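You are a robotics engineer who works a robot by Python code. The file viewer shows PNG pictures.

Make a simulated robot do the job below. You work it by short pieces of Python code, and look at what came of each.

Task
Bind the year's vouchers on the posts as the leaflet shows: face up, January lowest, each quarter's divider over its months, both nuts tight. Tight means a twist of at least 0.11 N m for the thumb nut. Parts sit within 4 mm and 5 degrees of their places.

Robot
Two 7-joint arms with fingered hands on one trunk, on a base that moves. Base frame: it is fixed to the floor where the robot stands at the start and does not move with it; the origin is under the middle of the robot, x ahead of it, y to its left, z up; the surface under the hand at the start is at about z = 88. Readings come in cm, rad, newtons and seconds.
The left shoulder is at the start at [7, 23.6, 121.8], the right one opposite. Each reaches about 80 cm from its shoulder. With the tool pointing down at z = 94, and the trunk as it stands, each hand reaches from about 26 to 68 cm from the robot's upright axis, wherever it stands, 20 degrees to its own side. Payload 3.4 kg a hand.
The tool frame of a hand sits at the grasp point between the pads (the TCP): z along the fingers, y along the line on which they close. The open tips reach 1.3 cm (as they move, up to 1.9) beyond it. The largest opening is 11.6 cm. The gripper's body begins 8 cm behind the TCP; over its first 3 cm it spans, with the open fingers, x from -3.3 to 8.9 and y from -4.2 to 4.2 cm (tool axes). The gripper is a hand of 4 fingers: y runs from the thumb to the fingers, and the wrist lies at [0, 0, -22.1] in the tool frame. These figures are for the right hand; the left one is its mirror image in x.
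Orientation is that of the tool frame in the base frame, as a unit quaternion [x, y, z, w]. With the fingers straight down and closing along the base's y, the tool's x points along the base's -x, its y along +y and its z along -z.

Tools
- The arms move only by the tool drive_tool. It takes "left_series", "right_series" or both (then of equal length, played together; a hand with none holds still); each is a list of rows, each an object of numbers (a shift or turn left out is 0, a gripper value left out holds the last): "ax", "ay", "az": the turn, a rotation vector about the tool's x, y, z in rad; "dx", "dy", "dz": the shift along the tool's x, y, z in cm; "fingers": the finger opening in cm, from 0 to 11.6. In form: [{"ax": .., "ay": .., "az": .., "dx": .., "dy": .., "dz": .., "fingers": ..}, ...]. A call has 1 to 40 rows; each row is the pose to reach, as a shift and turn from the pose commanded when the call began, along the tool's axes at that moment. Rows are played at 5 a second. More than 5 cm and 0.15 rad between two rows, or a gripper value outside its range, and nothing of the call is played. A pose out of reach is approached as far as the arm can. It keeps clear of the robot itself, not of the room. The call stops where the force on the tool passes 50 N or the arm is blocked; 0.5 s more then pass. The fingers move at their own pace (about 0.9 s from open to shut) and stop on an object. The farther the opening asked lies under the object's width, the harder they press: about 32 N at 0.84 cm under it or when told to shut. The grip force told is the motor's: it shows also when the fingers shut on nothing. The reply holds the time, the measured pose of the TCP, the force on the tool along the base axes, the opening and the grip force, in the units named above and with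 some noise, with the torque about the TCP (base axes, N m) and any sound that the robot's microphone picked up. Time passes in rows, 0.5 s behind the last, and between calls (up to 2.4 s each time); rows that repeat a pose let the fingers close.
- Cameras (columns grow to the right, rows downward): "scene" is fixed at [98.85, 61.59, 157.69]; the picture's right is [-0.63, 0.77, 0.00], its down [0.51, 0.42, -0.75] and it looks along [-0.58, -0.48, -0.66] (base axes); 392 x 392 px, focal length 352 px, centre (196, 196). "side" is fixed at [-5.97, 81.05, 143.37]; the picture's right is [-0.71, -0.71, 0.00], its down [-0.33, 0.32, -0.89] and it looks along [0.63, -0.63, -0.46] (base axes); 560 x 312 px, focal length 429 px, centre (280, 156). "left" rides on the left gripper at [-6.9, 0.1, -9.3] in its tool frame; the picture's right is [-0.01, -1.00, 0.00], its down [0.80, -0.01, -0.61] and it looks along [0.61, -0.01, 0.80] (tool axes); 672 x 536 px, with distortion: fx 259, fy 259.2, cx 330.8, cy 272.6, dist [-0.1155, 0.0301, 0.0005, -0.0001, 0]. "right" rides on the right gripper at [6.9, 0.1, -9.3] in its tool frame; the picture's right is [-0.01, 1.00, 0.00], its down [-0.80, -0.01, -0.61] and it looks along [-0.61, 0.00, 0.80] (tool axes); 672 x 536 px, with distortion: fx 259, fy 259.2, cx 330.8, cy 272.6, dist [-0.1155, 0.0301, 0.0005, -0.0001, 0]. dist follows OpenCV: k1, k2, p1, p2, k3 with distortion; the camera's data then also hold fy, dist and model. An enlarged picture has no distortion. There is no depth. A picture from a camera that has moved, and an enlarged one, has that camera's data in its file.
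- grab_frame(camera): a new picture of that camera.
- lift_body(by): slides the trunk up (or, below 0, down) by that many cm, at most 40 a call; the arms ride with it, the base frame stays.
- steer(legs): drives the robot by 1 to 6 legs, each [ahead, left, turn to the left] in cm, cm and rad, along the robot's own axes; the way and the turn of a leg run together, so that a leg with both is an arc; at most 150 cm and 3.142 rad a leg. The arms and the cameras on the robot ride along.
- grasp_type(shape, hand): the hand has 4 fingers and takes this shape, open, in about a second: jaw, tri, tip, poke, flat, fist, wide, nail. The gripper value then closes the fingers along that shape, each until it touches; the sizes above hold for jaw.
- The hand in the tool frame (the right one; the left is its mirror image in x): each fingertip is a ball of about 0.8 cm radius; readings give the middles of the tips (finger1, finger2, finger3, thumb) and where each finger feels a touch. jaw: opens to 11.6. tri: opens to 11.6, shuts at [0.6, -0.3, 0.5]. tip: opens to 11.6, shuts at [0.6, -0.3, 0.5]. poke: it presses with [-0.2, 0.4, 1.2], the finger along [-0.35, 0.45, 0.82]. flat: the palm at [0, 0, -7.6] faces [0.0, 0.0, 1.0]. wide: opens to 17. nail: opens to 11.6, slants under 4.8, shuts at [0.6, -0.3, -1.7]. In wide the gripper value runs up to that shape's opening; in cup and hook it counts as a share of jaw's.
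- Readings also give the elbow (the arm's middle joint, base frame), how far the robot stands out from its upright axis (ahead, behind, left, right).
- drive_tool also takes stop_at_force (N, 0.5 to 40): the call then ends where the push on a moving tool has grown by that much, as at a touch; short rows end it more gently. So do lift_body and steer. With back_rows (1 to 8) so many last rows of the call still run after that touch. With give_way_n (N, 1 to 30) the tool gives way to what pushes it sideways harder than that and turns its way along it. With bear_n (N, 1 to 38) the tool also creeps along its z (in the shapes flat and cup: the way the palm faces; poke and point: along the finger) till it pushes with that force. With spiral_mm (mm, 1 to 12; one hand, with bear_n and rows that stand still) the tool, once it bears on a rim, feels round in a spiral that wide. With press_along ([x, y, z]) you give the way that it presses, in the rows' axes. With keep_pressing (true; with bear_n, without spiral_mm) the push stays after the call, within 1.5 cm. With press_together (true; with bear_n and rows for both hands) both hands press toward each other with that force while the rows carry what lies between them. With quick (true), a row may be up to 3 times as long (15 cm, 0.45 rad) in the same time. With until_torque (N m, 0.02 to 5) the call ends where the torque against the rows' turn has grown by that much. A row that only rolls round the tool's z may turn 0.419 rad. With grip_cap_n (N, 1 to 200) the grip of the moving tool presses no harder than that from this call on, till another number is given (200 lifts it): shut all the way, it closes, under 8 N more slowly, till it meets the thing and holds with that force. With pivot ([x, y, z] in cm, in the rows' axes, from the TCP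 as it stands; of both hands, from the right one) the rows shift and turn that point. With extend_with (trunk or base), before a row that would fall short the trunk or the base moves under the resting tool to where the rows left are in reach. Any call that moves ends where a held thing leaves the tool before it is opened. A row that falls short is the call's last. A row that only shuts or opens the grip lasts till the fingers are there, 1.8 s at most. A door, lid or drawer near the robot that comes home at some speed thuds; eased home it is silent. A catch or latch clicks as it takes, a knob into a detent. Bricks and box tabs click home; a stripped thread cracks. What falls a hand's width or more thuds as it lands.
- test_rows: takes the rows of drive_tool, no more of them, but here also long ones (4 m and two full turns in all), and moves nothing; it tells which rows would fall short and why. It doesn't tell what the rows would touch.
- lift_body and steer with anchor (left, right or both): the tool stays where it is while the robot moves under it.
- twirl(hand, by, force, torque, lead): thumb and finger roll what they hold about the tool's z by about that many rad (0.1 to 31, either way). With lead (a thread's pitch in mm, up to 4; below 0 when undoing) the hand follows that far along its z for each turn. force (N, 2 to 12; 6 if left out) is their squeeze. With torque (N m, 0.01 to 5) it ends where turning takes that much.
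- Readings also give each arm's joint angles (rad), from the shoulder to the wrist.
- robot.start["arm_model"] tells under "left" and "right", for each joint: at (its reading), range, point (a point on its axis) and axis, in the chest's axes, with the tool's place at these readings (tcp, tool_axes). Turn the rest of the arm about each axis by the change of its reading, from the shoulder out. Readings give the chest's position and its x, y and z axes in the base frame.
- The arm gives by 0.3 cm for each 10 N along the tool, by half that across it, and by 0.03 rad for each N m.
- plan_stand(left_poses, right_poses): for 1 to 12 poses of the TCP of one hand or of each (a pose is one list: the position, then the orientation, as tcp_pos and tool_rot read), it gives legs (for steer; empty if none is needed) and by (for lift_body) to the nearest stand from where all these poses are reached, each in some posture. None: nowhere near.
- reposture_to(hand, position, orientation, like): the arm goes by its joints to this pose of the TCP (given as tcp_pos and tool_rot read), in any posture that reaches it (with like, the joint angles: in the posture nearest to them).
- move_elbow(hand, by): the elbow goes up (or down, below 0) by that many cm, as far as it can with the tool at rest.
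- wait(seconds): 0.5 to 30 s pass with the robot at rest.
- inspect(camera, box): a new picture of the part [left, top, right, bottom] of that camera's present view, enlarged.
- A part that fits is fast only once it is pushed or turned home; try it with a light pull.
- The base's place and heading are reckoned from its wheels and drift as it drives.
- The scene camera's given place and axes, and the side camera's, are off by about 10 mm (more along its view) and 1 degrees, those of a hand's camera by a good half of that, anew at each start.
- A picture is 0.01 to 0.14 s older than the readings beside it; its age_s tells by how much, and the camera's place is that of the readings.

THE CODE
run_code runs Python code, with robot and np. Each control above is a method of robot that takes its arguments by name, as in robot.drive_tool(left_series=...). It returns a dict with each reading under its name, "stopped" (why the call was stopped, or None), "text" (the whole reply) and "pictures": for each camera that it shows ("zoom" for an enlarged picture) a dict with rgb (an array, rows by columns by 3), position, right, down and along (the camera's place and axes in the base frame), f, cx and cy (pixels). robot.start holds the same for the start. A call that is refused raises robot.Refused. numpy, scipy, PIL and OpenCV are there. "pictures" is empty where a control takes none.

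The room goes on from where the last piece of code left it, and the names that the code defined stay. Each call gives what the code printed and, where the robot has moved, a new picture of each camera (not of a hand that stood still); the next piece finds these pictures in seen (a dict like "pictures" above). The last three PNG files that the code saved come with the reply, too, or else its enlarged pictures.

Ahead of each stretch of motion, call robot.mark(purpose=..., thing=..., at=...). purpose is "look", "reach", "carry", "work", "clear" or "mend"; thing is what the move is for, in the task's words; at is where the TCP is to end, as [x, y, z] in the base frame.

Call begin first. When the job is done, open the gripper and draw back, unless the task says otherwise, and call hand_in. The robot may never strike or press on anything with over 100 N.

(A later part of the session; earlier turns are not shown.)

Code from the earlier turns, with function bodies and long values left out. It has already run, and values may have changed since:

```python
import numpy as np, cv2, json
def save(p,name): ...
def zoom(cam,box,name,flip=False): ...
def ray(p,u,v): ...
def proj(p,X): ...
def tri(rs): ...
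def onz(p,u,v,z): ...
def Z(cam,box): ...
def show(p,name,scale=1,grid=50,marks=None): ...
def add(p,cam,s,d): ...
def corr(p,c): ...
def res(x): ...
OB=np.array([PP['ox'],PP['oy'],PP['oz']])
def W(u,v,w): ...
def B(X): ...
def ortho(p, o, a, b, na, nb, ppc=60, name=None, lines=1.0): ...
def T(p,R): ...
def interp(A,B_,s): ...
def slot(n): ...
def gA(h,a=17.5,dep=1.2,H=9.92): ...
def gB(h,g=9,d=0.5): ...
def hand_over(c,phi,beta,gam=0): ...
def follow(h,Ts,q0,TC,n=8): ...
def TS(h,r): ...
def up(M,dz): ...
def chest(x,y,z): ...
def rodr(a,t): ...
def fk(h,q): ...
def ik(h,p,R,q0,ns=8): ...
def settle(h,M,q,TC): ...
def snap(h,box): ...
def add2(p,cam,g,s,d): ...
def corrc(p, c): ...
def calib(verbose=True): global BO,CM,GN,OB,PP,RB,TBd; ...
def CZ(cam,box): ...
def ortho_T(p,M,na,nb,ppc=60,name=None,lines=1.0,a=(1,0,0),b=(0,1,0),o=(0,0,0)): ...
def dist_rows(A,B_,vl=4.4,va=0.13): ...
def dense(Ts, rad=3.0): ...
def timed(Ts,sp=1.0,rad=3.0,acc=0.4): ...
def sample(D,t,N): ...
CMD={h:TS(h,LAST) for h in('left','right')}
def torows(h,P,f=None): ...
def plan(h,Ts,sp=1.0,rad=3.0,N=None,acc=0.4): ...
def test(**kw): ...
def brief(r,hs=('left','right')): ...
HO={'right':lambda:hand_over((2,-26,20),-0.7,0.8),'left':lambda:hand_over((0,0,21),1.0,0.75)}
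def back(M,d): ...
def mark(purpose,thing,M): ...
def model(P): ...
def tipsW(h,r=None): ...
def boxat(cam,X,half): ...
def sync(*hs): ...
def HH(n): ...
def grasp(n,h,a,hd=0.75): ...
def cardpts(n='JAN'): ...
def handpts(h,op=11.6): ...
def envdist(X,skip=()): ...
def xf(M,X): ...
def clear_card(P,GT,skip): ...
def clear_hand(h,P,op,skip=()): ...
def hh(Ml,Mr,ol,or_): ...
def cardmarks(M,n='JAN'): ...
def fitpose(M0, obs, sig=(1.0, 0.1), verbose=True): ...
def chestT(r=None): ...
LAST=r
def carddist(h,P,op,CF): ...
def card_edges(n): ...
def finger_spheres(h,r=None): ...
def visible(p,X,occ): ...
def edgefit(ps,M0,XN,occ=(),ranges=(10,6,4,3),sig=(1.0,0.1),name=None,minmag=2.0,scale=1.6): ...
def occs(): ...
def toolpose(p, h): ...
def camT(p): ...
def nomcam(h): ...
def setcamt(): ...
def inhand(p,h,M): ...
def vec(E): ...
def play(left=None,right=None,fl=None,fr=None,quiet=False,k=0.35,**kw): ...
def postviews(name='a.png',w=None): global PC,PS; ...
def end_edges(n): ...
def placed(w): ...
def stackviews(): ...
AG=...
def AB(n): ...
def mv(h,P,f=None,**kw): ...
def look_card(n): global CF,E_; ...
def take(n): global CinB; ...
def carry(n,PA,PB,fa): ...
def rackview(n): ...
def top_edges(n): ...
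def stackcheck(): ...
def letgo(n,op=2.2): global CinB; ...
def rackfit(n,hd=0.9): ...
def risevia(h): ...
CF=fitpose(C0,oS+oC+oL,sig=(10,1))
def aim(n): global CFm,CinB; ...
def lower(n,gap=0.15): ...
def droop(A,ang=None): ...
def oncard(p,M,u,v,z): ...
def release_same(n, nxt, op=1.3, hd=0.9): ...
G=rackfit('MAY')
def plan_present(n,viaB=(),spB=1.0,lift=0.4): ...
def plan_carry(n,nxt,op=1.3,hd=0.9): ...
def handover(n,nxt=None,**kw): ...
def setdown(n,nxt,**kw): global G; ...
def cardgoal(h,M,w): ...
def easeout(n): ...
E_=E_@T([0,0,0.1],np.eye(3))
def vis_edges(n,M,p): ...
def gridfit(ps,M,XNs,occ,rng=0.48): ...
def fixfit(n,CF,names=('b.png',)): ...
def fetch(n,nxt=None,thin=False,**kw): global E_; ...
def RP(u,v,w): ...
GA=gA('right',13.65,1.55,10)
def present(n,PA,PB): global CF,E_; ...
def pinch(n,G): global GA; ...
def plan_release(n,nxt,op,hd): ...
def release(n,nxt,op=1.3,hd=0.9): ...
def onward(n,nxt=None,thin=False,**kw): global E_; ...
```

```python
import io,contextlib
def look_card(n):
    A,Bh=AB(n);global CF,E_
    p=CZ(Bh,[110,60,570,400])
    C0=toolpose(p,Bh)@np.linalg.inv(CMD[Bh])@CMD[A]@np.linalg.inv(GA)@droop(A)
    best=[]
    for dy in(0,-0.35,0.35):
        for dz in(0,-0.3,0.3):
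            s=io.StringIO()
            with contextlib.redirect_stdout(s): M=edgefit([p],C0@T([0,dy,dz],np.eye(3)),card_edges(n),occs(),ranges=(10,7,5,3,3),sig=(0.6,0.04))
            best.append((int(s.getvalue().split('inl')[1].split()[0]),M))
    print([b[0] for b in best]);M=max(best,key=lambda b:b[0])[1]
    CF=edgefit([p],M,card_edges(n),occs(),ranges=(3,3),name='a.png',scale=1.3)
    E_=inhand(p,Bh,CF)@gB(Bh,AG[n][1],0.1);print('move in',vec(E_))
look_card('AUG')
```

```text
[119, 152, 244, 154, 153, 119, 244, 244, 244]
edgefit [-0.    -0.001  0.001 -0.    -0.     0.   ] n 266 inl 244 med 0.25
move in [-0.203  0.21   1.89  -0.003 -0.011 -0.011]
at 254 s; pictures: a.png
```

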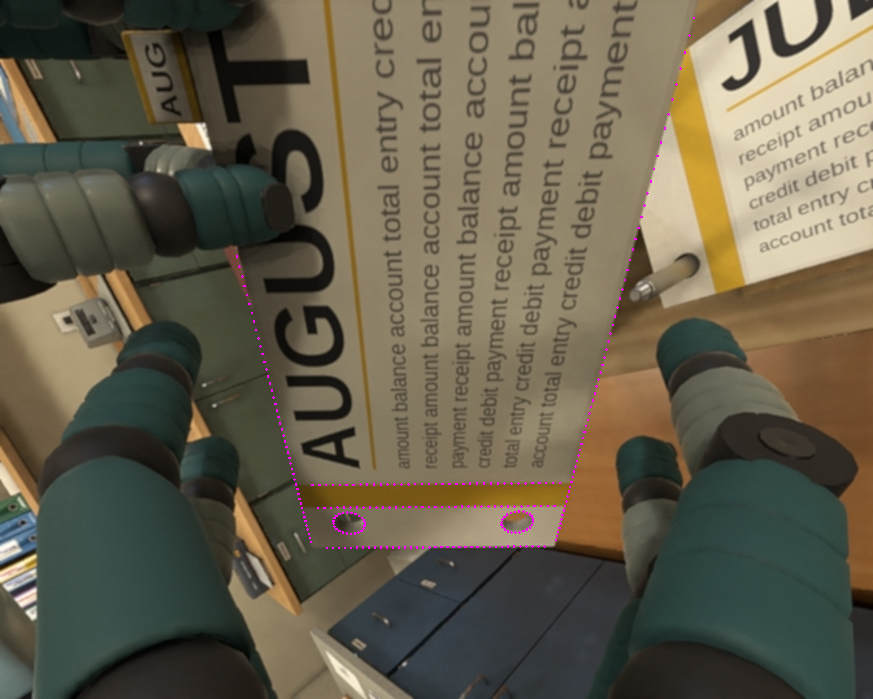

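```python
handover('AUG')
```

```text
t=256.0 stopped=None
 right B[-3.24  1.41 21.13] err[-0.03  0.07 -0.16] [-0.002 -0.001  0.002] F[-0.4, 1.4, 0.1] Tq[-0.01, 0.01, 0.01] gap 10.08/14.3N q[ 1.99 -0.01 -1.95  1.99 -2.25  0.72  1.46]
 left_touch: [[-1.91, 0.36, 0.37], [1.93, 0.3, 0.44], [1.94, -0.26, 0.4], [-1.75, -0.27, 0.28]] / right_touch: [[1.88, 5.07, 0.39], [-1.91, 5.04, 0.4], [-1.89, -4.93, 0.34], [1.8, -5.03, 0.35]] / right joints allow a turn about the tool's z of: [2.618, -1.396]
[[1.88, 5.07, 0.39], [-1.91, 5.04, 0.4], [-1.89, -4.93, 0.34], [1.8, -5.03, 0.35]]
edgefit [ 0.022 -0.084 -0.194 -0.008 -0.003  0.001] n 243 inl 213 med 0.26
in hand [ 0.084 -0.026  0.233  0.003  0.008 -0.001]
None 2.24 [[1.89, 4.95, 0.4], [-1.9, 4.99, 0.34], [-1.95, -4.92, 0.28], [1.89, -5.02, 0.31]] [1.6, 0.2, -0.1]
edgefit [-0.004 -0.004  0.05   0.007 -0.002 -0.001] n 243 inl 209 med 0.25
in hand after letting go [ 0.088 -0.012  0.24   0.006  0.001  0.001]
17 card/env 1.8 B/env 3.6 A/env 11.5 A/card [ 0.6  1.7  3.6  4.7  5.3  6.2  6.8  7.2  7.4  7.5  7.6  8.1  9.1 10.2 11.4 13.4 14.4] hands 1.5
every row is in reach
t=261.2 stopped=None
 left B[ 6.92  4.01 28.62] err[ 0.04  0.07 -0.03] [-0.002  0.002  0.   ] F[-0.2, -0.1, 0.4] Tq[-0.02, -0.02, -0.02] gap 2.24/0.1N q[ 1.63  0.94 -1.52  1.34  2.33 -1.76  1.52]
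 right B[ 0.05 -6.1  12.17] err[ 0.06  0.02 -0.2 ] [-0.001  0.     0.002] F[-0.7, 0.0, 0.0] Tq[0.02, 0.01, 0.0] gap 10.08/13.2N q[ 1.76 -0.18 -1.96  1.36 -1.28  1.21  1.44]
 right_touch: [[1.9, 4.94, 0.4], [-1.85, 5.02, 0.39], [-1.86, -5.05, 0.34], [1.77, -4.98, 0.33]] / left joints allow a turn about the tool's z of: [4.538, -1.571] / right joints allow a turn about the tool's z of: [1.571, -4.363]
edgefit [ 0.016 -0.03   0.037  0.005 -0.003 -0.001] n 257 inl 230 med 0.25
in hand [ 0.118 -0.018  0.242  0.008 -0.005  0.002]
by hand camera [ 0.055  1.424 12.022  0.002 -0.002  0.   ] by command [ 0.031  1.475 12.092  0.005 -0.003 -0.   ]
gridfit [ 0.105 -0.12  -0.03 ] score 1.499 single best [np.float64(0.781), np.float64(0.725)] median 0.578
holes in board frame [[-3.152, -0.17, 12.014], [3.448, -0.171, 12.029]] rot [ 0.003 -0.002 -0.   ]
at 261 s; pictures: scene, right, left, side, a.png, b.png
```

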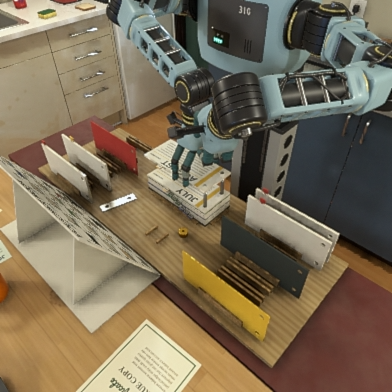

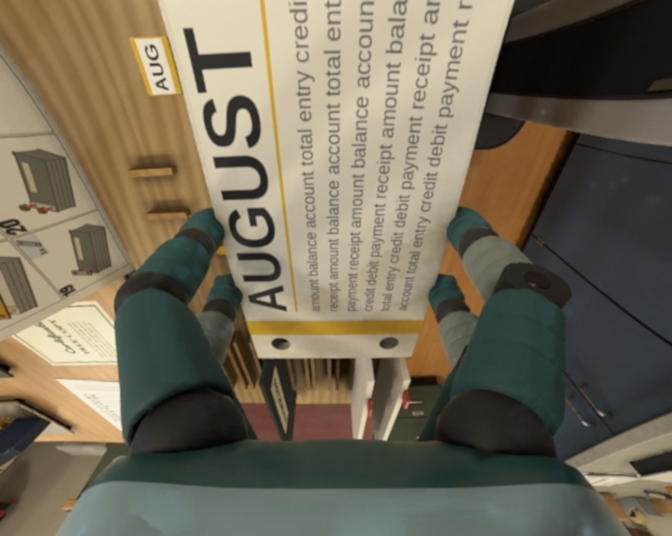

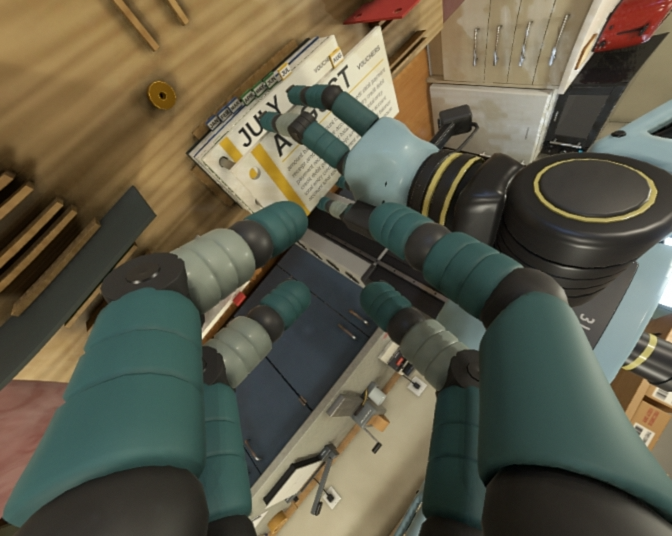

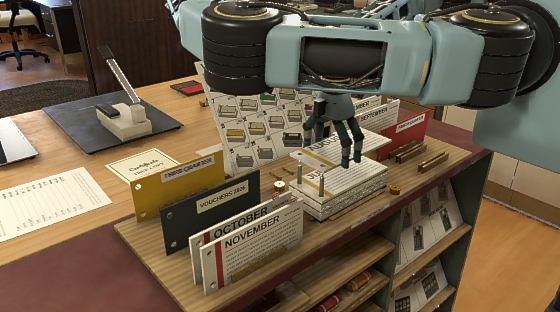

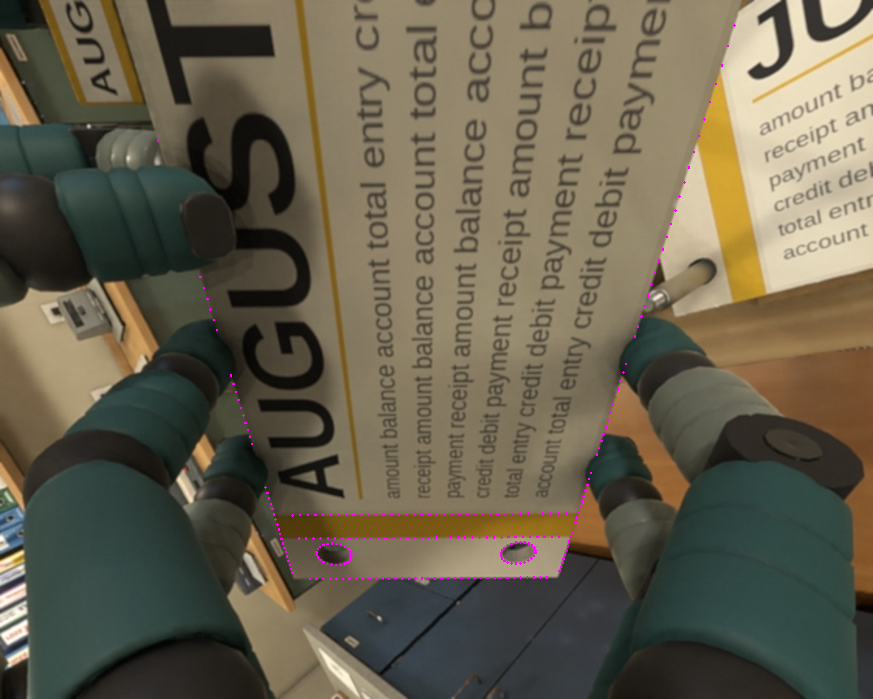

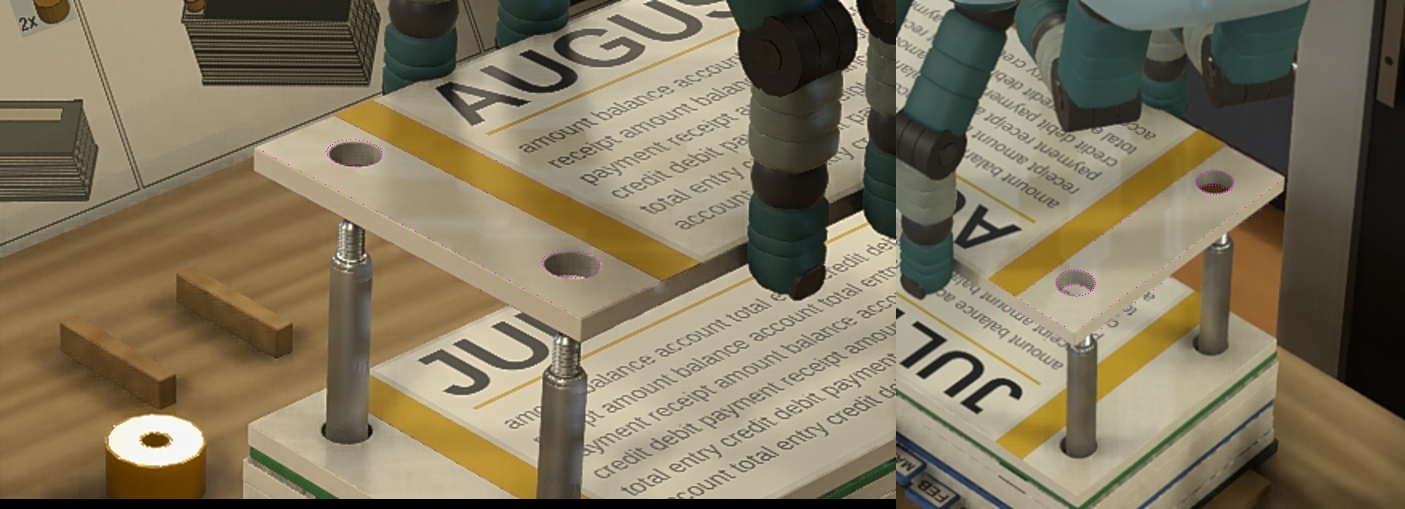

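```python
ok=plan_release('AUG','SEP',2.0,1.9)[-1];assert ok
setdown('AUG','SEP',op=2.0,hd=1.9)
print(vec(np.linalg.inv(CMD['right'])@G))
```

```text
23 4 every row is in reach B/env [ 4.3  6.   8.9 11.5  7.8  5.   4.5  4.2  3.9  4.   3.2  1.3  0.7  0.7  0.7  0.7  0.7  0.7  0.7  0.7  0.7  0.7  0.7] A/env 12.5 hands 1.3
Traceback (most recent call last):
  File "code98", line 1, in <module>
    ok=plan_release('AUG','SEP',2.0,1.9)[-1];assert ok
                                                    ^^
AssertionError
at 261 s; pictures: scene, side
```

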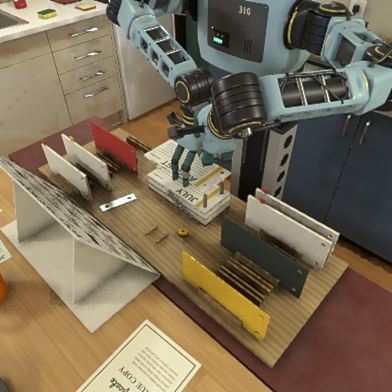

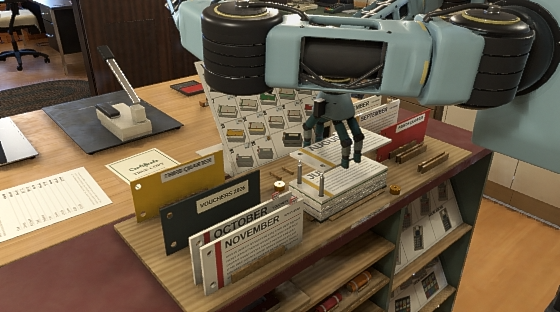

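```python
def plan_release(n,nxt,op,hd):
    A,Bh=AB(n)
    a=CMD[Bh].copy();a[2,3]=max(OB[2]+14.0,a[2,3]+4)
    G=grasp(nxt,Bh,AG[nxt][0],hd)
    b=G.copy();b[2,3]=max(OB[2]+15,G[2,3]+3.5+hd)
    P0=plan(Bh,[a,b,up(G,1.7+hd)],[0.9,1,0.5],rad=[0,3.5,2.5,0])
    k=next(i for i,M in enumerate(P0) if M[2,3]>CMD[Bh][2,3]+2.5)+1
    m=max(min(6,len(P0)-k-2),1);f0=[11.6]*k+list(np.linspace(11.6,op,m+1)[1:])+[op]*(len(P0)-k-m)
    GB_=HO[Bh]()@gB(A,AG[nxt][1],0.1)
    PA0=plan(A,[back(GB_,8)],1.0)
    for d in range(max(len(P0)-len(PA0),4),14):
        PA=[CMD[A]]*d+PA0
        N=len(PA);f=f0+[op]*(N-len(P0));P=P0+[P0[-1]]*(N-len(P0));fa=[None]*(d+3)+[11.6]*(N-d-3)
        hs=np.array([(hh(Ma,Mb,oa or 2.2,o) if A=='left' else hh(Mb,Ma,o,oa or 2.2)) for Ma,Mb,o,oa in zip(PA,P,f,fa)])
        if hs.min()>3 or hs.argmin()<d: break
    cb=np.array([clear_hand(Bh,[M],o)[0] for M,o in zip(P,f)]);ca=clear_hand(A,PA,11.6)
    tt=test(**{A:PA,Bh:P}).split('\n')[0]
    print(N,d,tt,'B/env',cb.round(1),'A/env',ca.min().round(1),'hands',hs.round(1))
    return PA,P,fa,f,G,(tt.startswith('every') and hs.min()>2 and ca.min()>2 and cb.min()>0.3)
sv=CMD['right'].copy();CMD['right']=up(sv,-6.3)
try: _=plan_release('AUG','SEP',2.0,1.9)
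finally: CMD['right']=sv
```

```text
23 4 every row is in reach B/env [ 3.   3.6  4.4  7.7 11.2  7.2  3.9  3.3  3.   2.5  2.5  2.6  1.3  0.7  0.7  0.7  0.7  0.7  0.7  0.7  0.7  0.7  0.7] A/env 12.5 hands [ 4.2  4.4  5.4  7.9 10.5 13.  15.3 15.9 19.3 21.8 23.9 25.4 25.1 24.1 23.2 22.2 20.3 18.6 16.9 15.4 14.2 13.6 13.3]
at 261 s; pictures: scene, side
```

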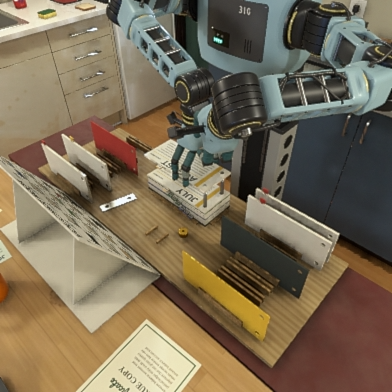

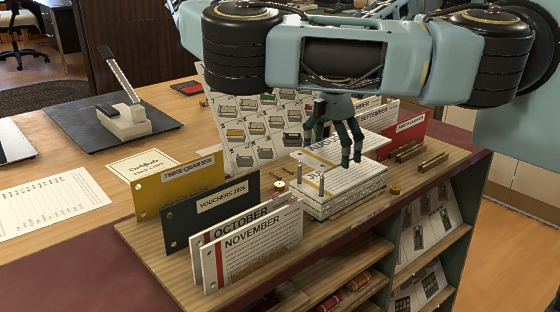

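```python
setdown('AUG','SEP',op=2.0,hd=1.9)
print(vec(np.linalg.inv(CMD['right'])@G))
```

```text
lower to 5.75 gap 0.15 rows 13
t=264.4 stopped=None
 right B[-0.07 -6.02  5.97] err[ 0.08 -0.03 -0.08] [ 0.004 -0.001 -0.001] F[0.3, 1.1, -0.9] Tq[0.09, -0.01, -0.03] gap 10.08/14.0N q[ 1.64 -0.22 -2.05  1.29 -1.35  1.12  1.44]
 right_touch: [[1.89, 5.04, 0.38], [-1.88, 5.04, 0.44], [-1.9, -4.93, 0.32], [1.82, -4.98, 0.25]] / right joints allow a turn about the tool's z of: [1.571, -4.363]
edgefit [ 0.005  0.007  0.066  0.008  0.002 -0.   ] n 245 inl 229 med 0.24
in hand [ 0.11  -0.021  0.241  0.007 -0.013  0.002] on board [-0.094  1.476  5.92   0.012 -0.     0.001]
edgefit [ 0.005  0.007  0.065  0.008  0.002 -0.   ] n 246 inl 227 med 0.24
23 4 every row is in reach B/env [ 2.9  3.5  4.4  7.7 11.2  7.3  3.9  3.3  3.   2.5  2.5  2.6  1.3  0.7  0.7  0.7  0.7  0.7  0.7  0.7  0.7  0.7  0.7] A/env 12.5 hands [ 4.1  4.3  5.4  7.8 10.4 13.  15.3 15.9 19.3 21.8 23.9 25.4 25.1 24.1 23.2 22.2 20.3 18.6 16.9 15.4 14.2 13.6 13.3]
t=271.4 stopped=None
 left B[  1.21 -20.29  25.71] err[-0.03  0.13 -0.1 ] [0.001 0.007 0.002] F[-0.8, -0.1, -0.5] Tq[-0.03, 0.01, 0.03] gap 11.57/0.0N q[ 1.72  0.66 -1.64  2.38  0.96 -1.14  1.2 ]
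 right B[ 13.29 -41.82  12.3 ] err[-0.01  0.11  0.21] [-0.003 -0.     0.002] F[0.1, 0.8, -0.6] Tq[0.03, 0.0, -0.02] gap 1.88/0.1N q[ 1.83  0.72 -2.12  1.5  -1.34  1.21  0.69]
 left joints allow a turn about the tool's z of: [6.283, -2.967] / right joints allow a turn about the tool's z of: [2.443, -3.665]
edgefit [-0.016 -0.1    0.006  0.001  0.     0.   ] n 429 inl 407 med 0.04
AUG centre off [-0.01 -0.1   5.9 ] expected top 5.9 rot [0.001 0.    0.   ]
edgefit [-0.024 -0.     0.014 -0.001  0.     0.   ] n 148 inl 144 med 0.25
top edge in tool frame [0.   0.04 2.37]
 by command [ 0.03 -0.    2.19]
[0.    0.036 3.674 0.    0.    0.   ]
at 271 s; pictures: scene, right, left, side, a.png, b.png, c.png
```

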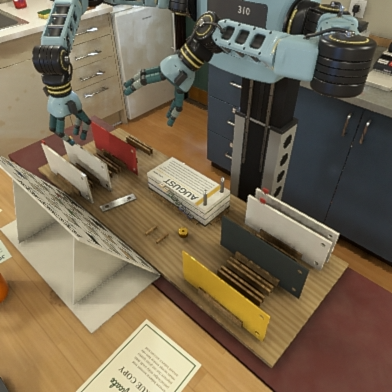

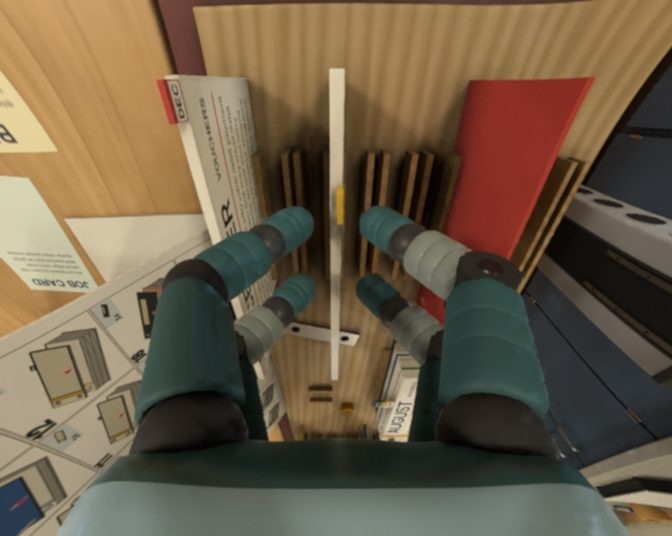

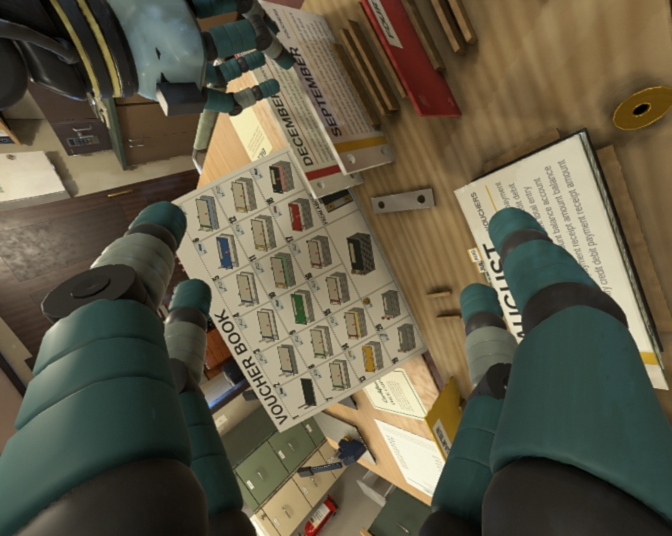

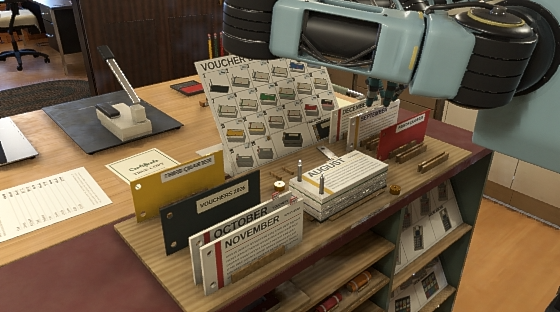

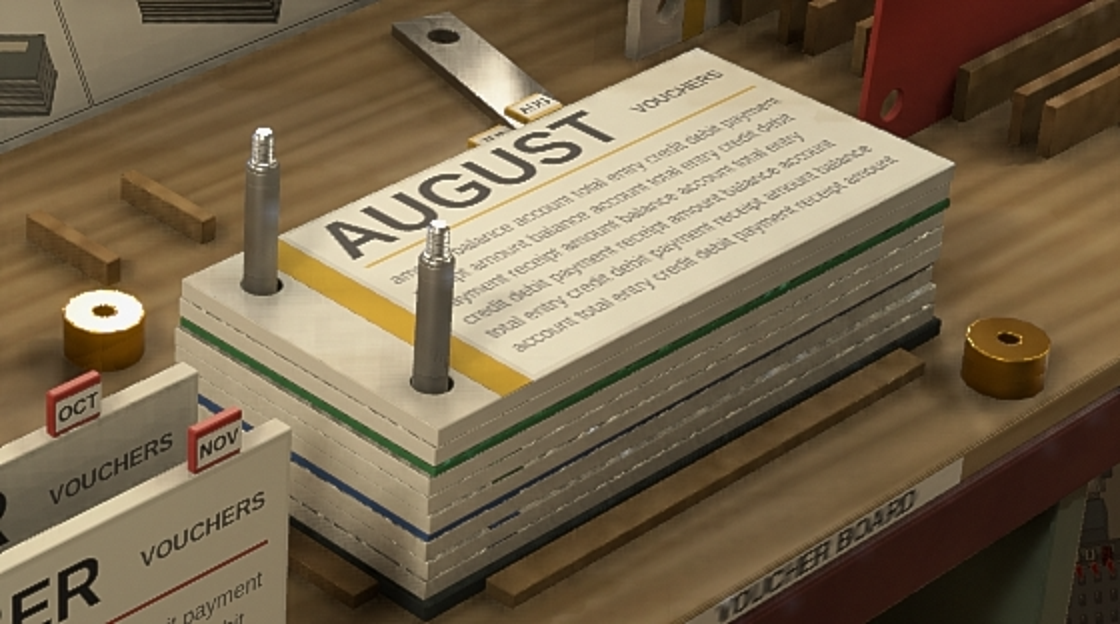

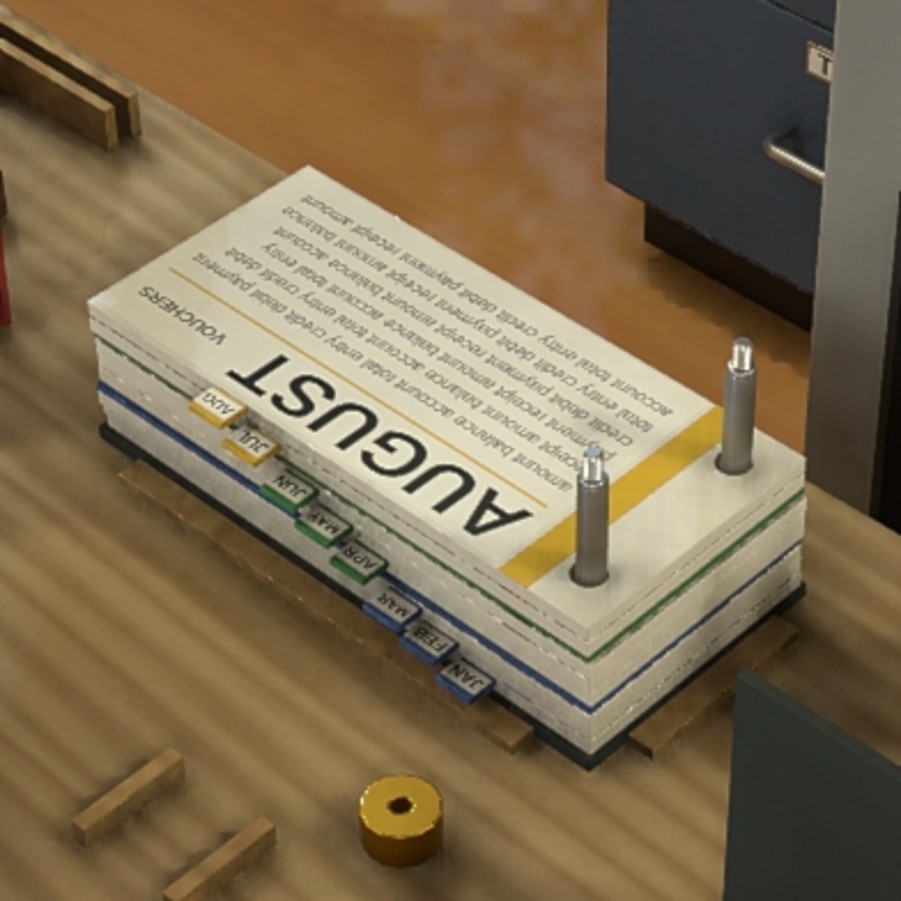

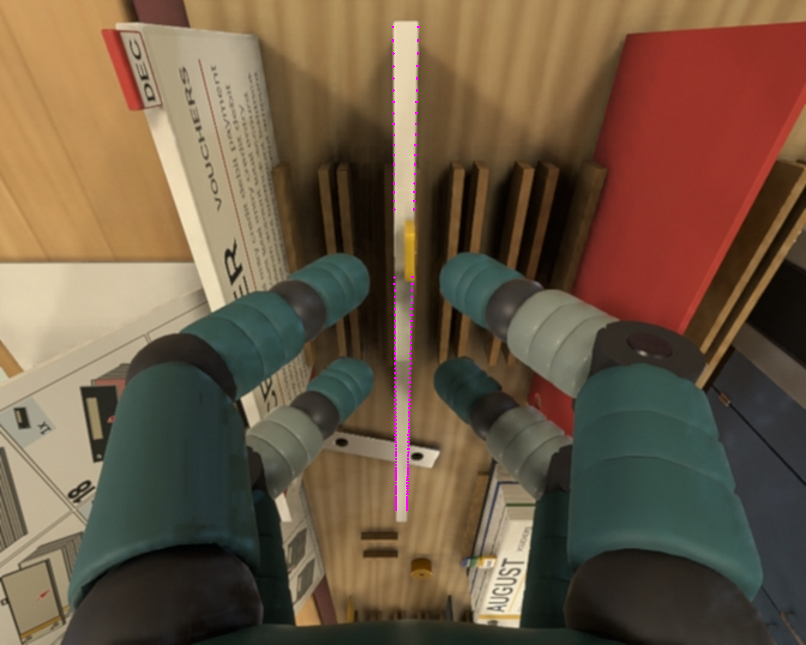

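```python
pinch('SEP',G);easeout('SEP')
```

```text
t=274.9 stopped=None
 right B[ 13.22 -41.88   8.59] err[-0.03  0.01  0.06] [-0.001 -0.001  0.001] F[-0.4, 1.2, 0.3] Tq[-0.02, 0.01, -0.01] gap 0.15/31.7N q[ 1.75  0.7  -2.14  1.48 -1.38  1.14  0.69]
 right_touch: [[1.92, 0.37, 0.4], [-1.89, 0.45, 0.35], [-1.94, -0.22, 0.39], [1.78, -0.16, 0.43]] / right joints allow a turn about the tool's z of: [2.443, -3.665]
grip in card [  3.564 -14.364   0.056]
t=276.7 stopped=None
 right B[ 13.16 -41.77  11.33] err[-0.07  0.11 -0.02] [-0.001 -0.001  0.001] F[-0.5, 0.3, -1.5] Tq[-0.02, 0.02, -0.01] gap 0.16/31.8N q[ 1.8   0.72 -2.12  1.51 -1.36  1.2   0.7 ]
 right_touch: [[1.87, 0.36, 0.38], [-1.84, 0.38, 0.4], [-1.86, -0.18, 0.46], [1.8, -0.23, 0.43]] / right joints allow a turn about the tool's z of: [2.443, -3.665]
at 277 s; pictures: scene, right, side, c.png
```

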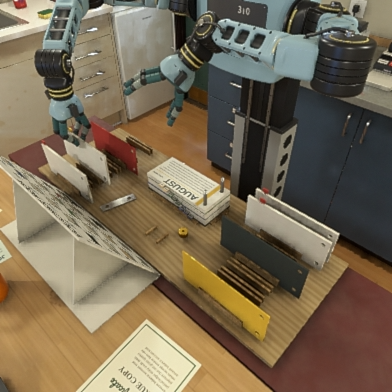

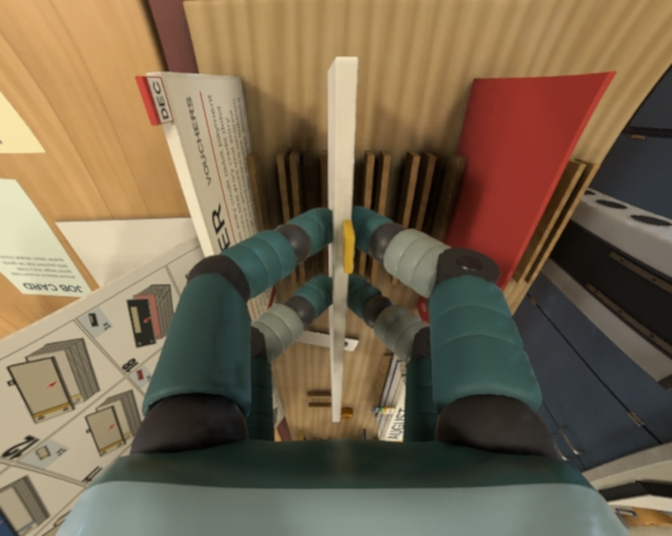

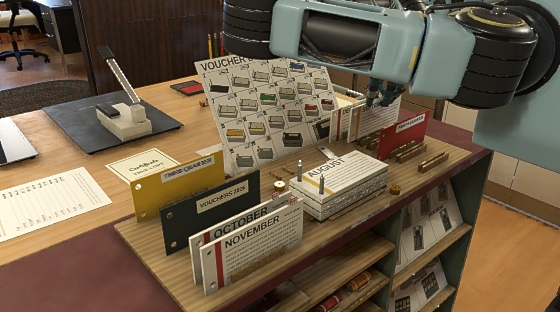

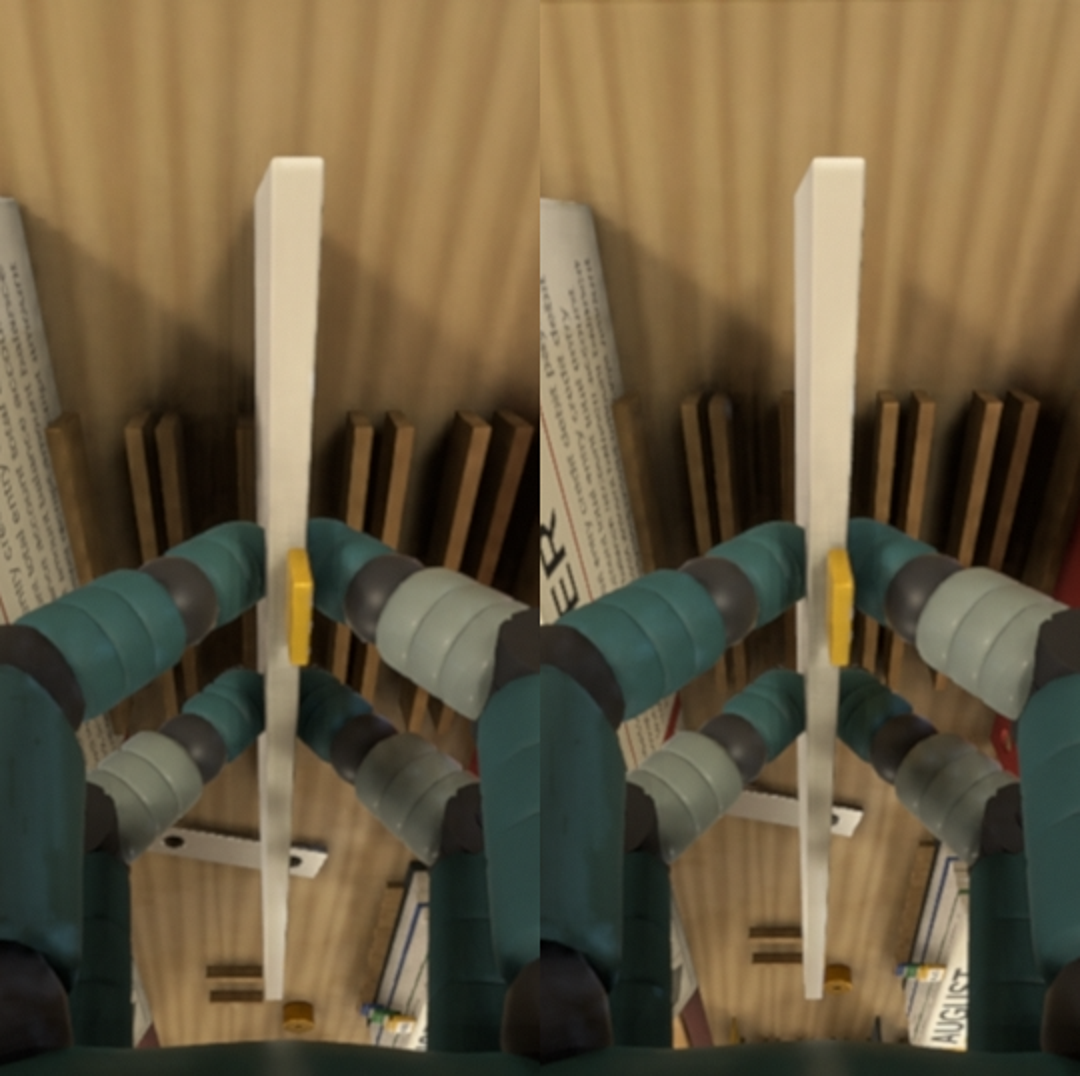

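```python
onward('SEP')
```

```text
15 card/env, B/env, B/card, hands [3.6 8.2 1.3 1. ] every row is in reach
t=280.0 stopped=None
 left B[  4.37 -23.04  21.71] err[ 0.13 -0.1   0.03] [0.003 0.002 0.002] F[0.9, -0.5, 0.4] Tq[0.01, 0.02, -0.01] gap 11.57/0.0N q[ 1.61  0.56 -1.72  2.23  0.77 -1.07  1.22]
 right B[  3.2  -31.04  22.53] err[-0.02 -0.25  0.04] [ 0.002  0.    -0.002] F[-0.2, -0.1, -0.7] Tq[-0.05, -0.01, -0.02] gap 0.16/32.4N q[ 1.8   0.68 -1.99  1.4  -0.57  1.56  1.25]
 right_touch: [[1.89, 0.44, 0.39], [-1.92, 0.42, 0.41], [-1.92, -0.26, 0.38], [1.83, -0.19, 0.4]] / left joints allow a turn about the tool's z of: [6.109, -2.967] / right joints allow a turn about the tool's z of: [1.92, -4.538]
[226, 225, 225, 225, 134, 227, 226, 227, 226]
edgefit [ 0.    -0.001  0.001  0.    -0.    -0.   ] n 262 inl 228 med 0.25
move in [-0.081 -0.2    2.148 -0.02  -0.006 -0.007]
t=282.3 stopped=None
 left B[  5.32 -23.87  20.13] err[0.02 0.07 0.08] [ 0.001 -0.003  0.001] F[-0.4, 1.1, -0.1] Tq[-0.02, -0.04, -0.05] gap 9.89/14.0N q[ 1.56  0.53 -1.74  2.18  0.69 -1.03  1.23]
 left_touch: [[-1.91, 5.01, 0.37], [1.91, 5.02, 0.45], [1.92, -5.03, 0.27], [-1.86, -4.96, 0.32]] / right_touch: [[1.92, 0.42, 0.46], [-1.96, 0.39, 0.38], [-1.87, -0.17, 0.47], [1.75, -0.15, 0.36]] / left joints allow a turn about the tool's z of: [5.934, -2.967]
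[[-1.91, 5.01, 0.37], [1.91, 5.02, 0.45], [1.92, -5.03, 0.27], [-1.86, -4.96, 0.32]]
edgefit [ 0.079 -0.076 -0.172 -0.005  0.01   0.002] n 238 inl 210 med 0.25
in hand [-0.076  0.091  0.235  0.01  -0.005 -0.002]
None 2.26 [[-1.97, 5.05, 0.39], [1.9, 5.01, 0.36], [1.93, -4.95, 0.31], [-1.9, -4.97, 0.33]] [-0.1, 0.3, 0.3]
edgefit [ 0.005 -0.001  0.041  0.006  0.001 -0.   ] n 239 inl 202 med 0.26
in hand after letting go [-0.077  0.092  0.242  0.011  0.001 -0.001]
15 card/env 1.8 B/env 3.6 A/env 10.4 A/card [ 0.5  0.9  2.7  3.7  4.2  4.8  5.3  6.3  7.4  8.8 10.7 12.9 14.9 16.4 17.1] hands 1.1
every row is in reach
t=287.0 stopped=None
 left B[-0.15 -6.05 12.38] err[-0.06  0.07  0.01] [-0.002 -0.002  0.001] F[0.1, -0.2, 0.1] Tq[0.02, -0.02, -0.04] gap 9.90/14.1N q[ 1.56  0.76 -1.75  2.08  1.46 -1.4   1.32]
 right B[  6.68 -33.62  26.78] err[0.17 0.1  0.09] [0.002 0.    0.   ] F[-0.3, 0.5, -0.4] Tq[-0.01, 0.0, 0.0] gap 2.24/0.0N q[ 1.83  0.63 -1.96  1.18 -0.55  1.74  1.21]
 left_touch: [[-1.8, 5.03, 0.37], [1.89, 5.03, 0.36], [1.94, -5.01, 0.35], [-1.86, -5.0, 0.3]] / left joints allow a turn about the tool's z of: [4.189, -1.745] / right joints allow a turn about the tool's z of: [2.094, -4.363]
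edgefit [ 0.018  0.007  0.033  0.007  0.    -0.   ] n 255 inl 233 med 0.25
in hand [-0.07   0.108  0.26   0.011  0.008 -0.001]
by hand camera [ 0.119  1.503 12.053  0.002 -0.005 -0.001] by command [-0.007  1.532 12.156  0.006 -0.001  0.   ]
gridfit [ 0.   -0.09  0.  ] score 1.512 single best [np.float64(0.788), np.float64(0.732)] median 0.581
holes in board frame [[-3.244, -0.071, 12.09], [3.356, -0.073, 12.107]] rot [ 0.004 -0.003 -0.   ]
at 287 s; pictures: scene, right, left, side, a.png, b.png
```

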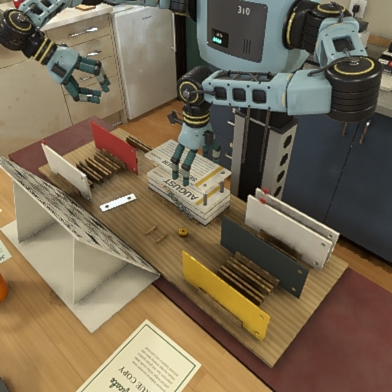

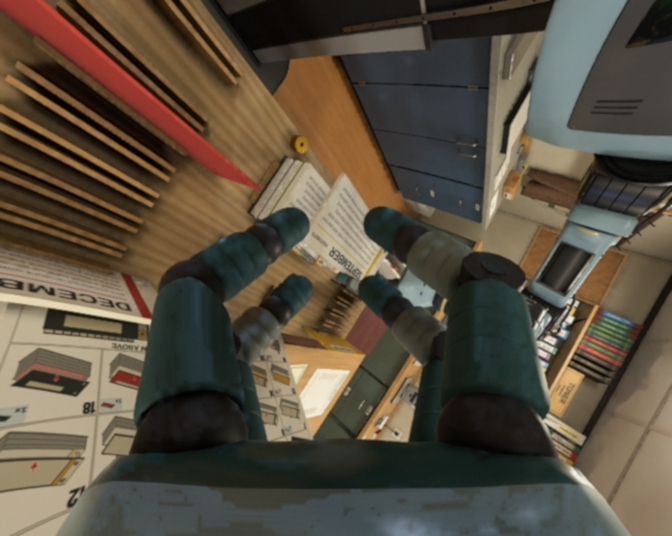

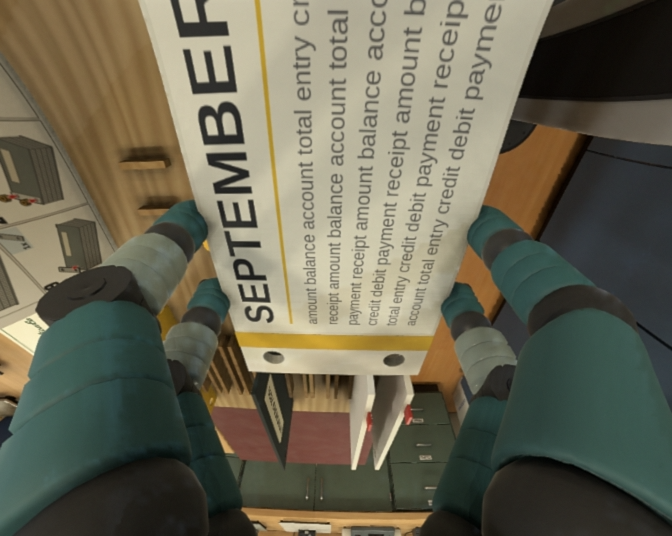

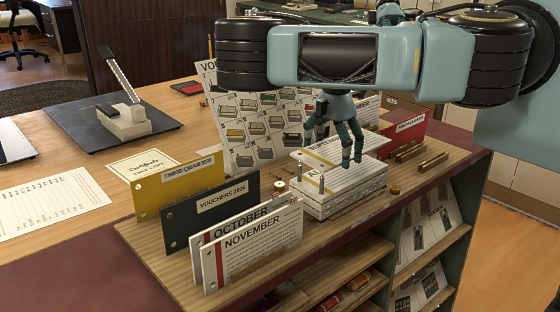

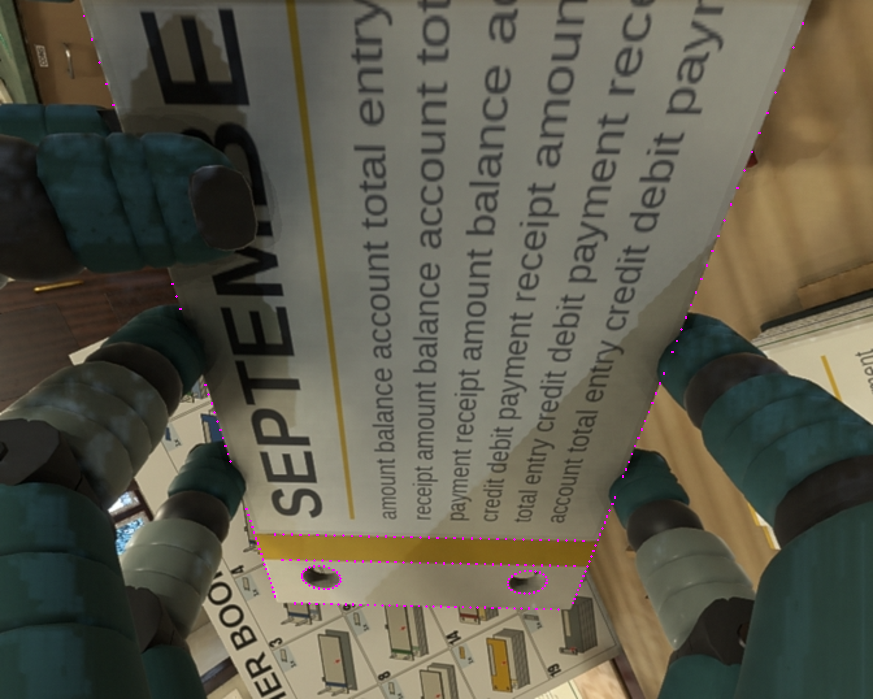

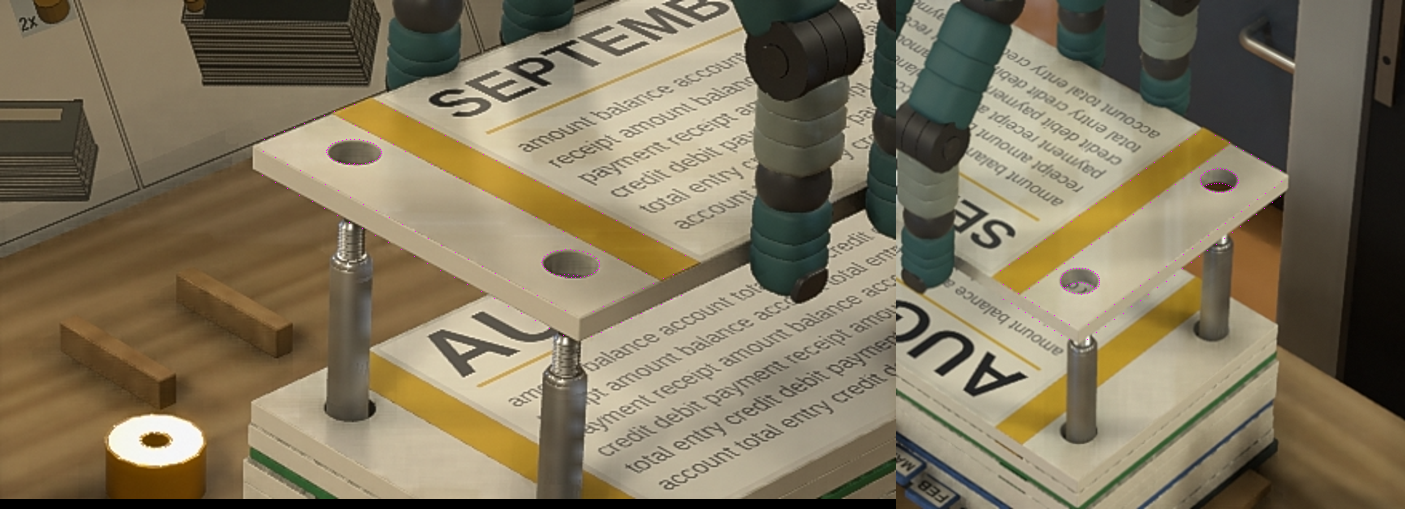

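```python
p=corrc(seen['scene'],CM['scene'])
print([B(onz(p,*q,OB[2]-1.0)).round(1) for q in((160,277),(92,332))] if 1 else 0)
setdown('SEP','Q3',op=1.8,hd=1.9)
print(vec(np.linalg.inv(CMD['left'])@G))
```

```text
[array([23.2,  3.8, -1. ]), array([41.8,  3.4, -1. ])]
lower to 6.35 gap 0.15 rows 11
t=289.7 stopped=None
 left B[-0.07 -6.04  6.57] err[ 0.12  0.04 -0.08] [ 0.002 -0.004  0.001] F[-0.9, 1.0, -0.2] Tq[0.03, 0.07, 0.0] gap 9.90/14.4N q[ 1.45  0.73 -1.81  2.01  1.33 -1.31  1.32]
 left_touch: [[-1.93, 4.96, 0.47], [1.93, 4.96, 0.34], [1.9, -4.96, 0.25], [-1.88, -4.95, 0.44]] / left joints allow a turn about the tool's z of: [4.363, -1.745]
edgefit [-0.01   0.003  0.009  0.002  0.     0.001] n 249 inl 226 med 0.25
in hand [-0.067  0.103  0.263  0.011  0.01  -0.001] on board [ 0.08   1.482  6.201  0.006 -0.004 -0.002]
edgefit [-0.01   0.004  0.008  0.002 -0.     0.001] n 247 inl 226 med 0.24
24 4 every row is in reach B/env [3.2 3.6 2.9 1.9 2.  2.9 3.4 4.3 3.2 3.  1.7 0.9 0.9 0.9 0.9 0.9 0.9 0.9 0.9 0.9 0.9 0.9 0.9 0.9] A/env 11.4 hands [18.8 17.8 17.3 19.4 21.7 24.  26.1 29.1 30.5 31.2 30.1 28.4 26.8 25.4 24.2 23.2 22.6 22.2 21.9 21.5 21.5 21.  20.9 20.8]
t=296.9 stopped=None
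 left B[19.96 16.11 12.07] err[ 0.08  0.07 -0.02] [-0.002  0.004 -0.001] F[0.4, 0.1, 1.0] Tq[-0.01, 0.0, 0.01] gap 1.76/0.1N q[ 1.52  0.71 -1.7   0.98  1.63 -1.42  0.26]
 right B[-5.95 -3.13 26.44] err[-0.05  0.13 -0.08] [-0.001 -0.004 -0.002] F[-0.1, 0.4, 0.3] Tq[-0.02, -0.04, 0.02] gap 11.58/0.1N q[ 2.15  0.17 -1.88  2.24 -2.17  0.76  1.51]
 left joints allow a turn about the tool's z of: [3.142, -2.618] / right joints allow a turn about the tool's z of: [2.618, -5.76]
edgefit [ 0.042 -0.028 -0.007  0.    -0.001 -0.   ] n 350 inl 312 med 0.02
SEP centre off [ 0.04 -0.03  6.49] expected top 6.5 rot [ 0.    -0.001 -0.   ]
edgefit [ 0.066  0.     2.843 -0.001  0.     0.002] n 126 inl 113 med 0.25
top edge in tool frame [-0.13  0.05 -0.68]
 by command [-0.02 -0.02  2.11]
[ 0.     0.053  3.593 -0.     0.    -0.   ]
at 297 s; pictures: scene, right, left, side, a.png, b.png, c.png
```

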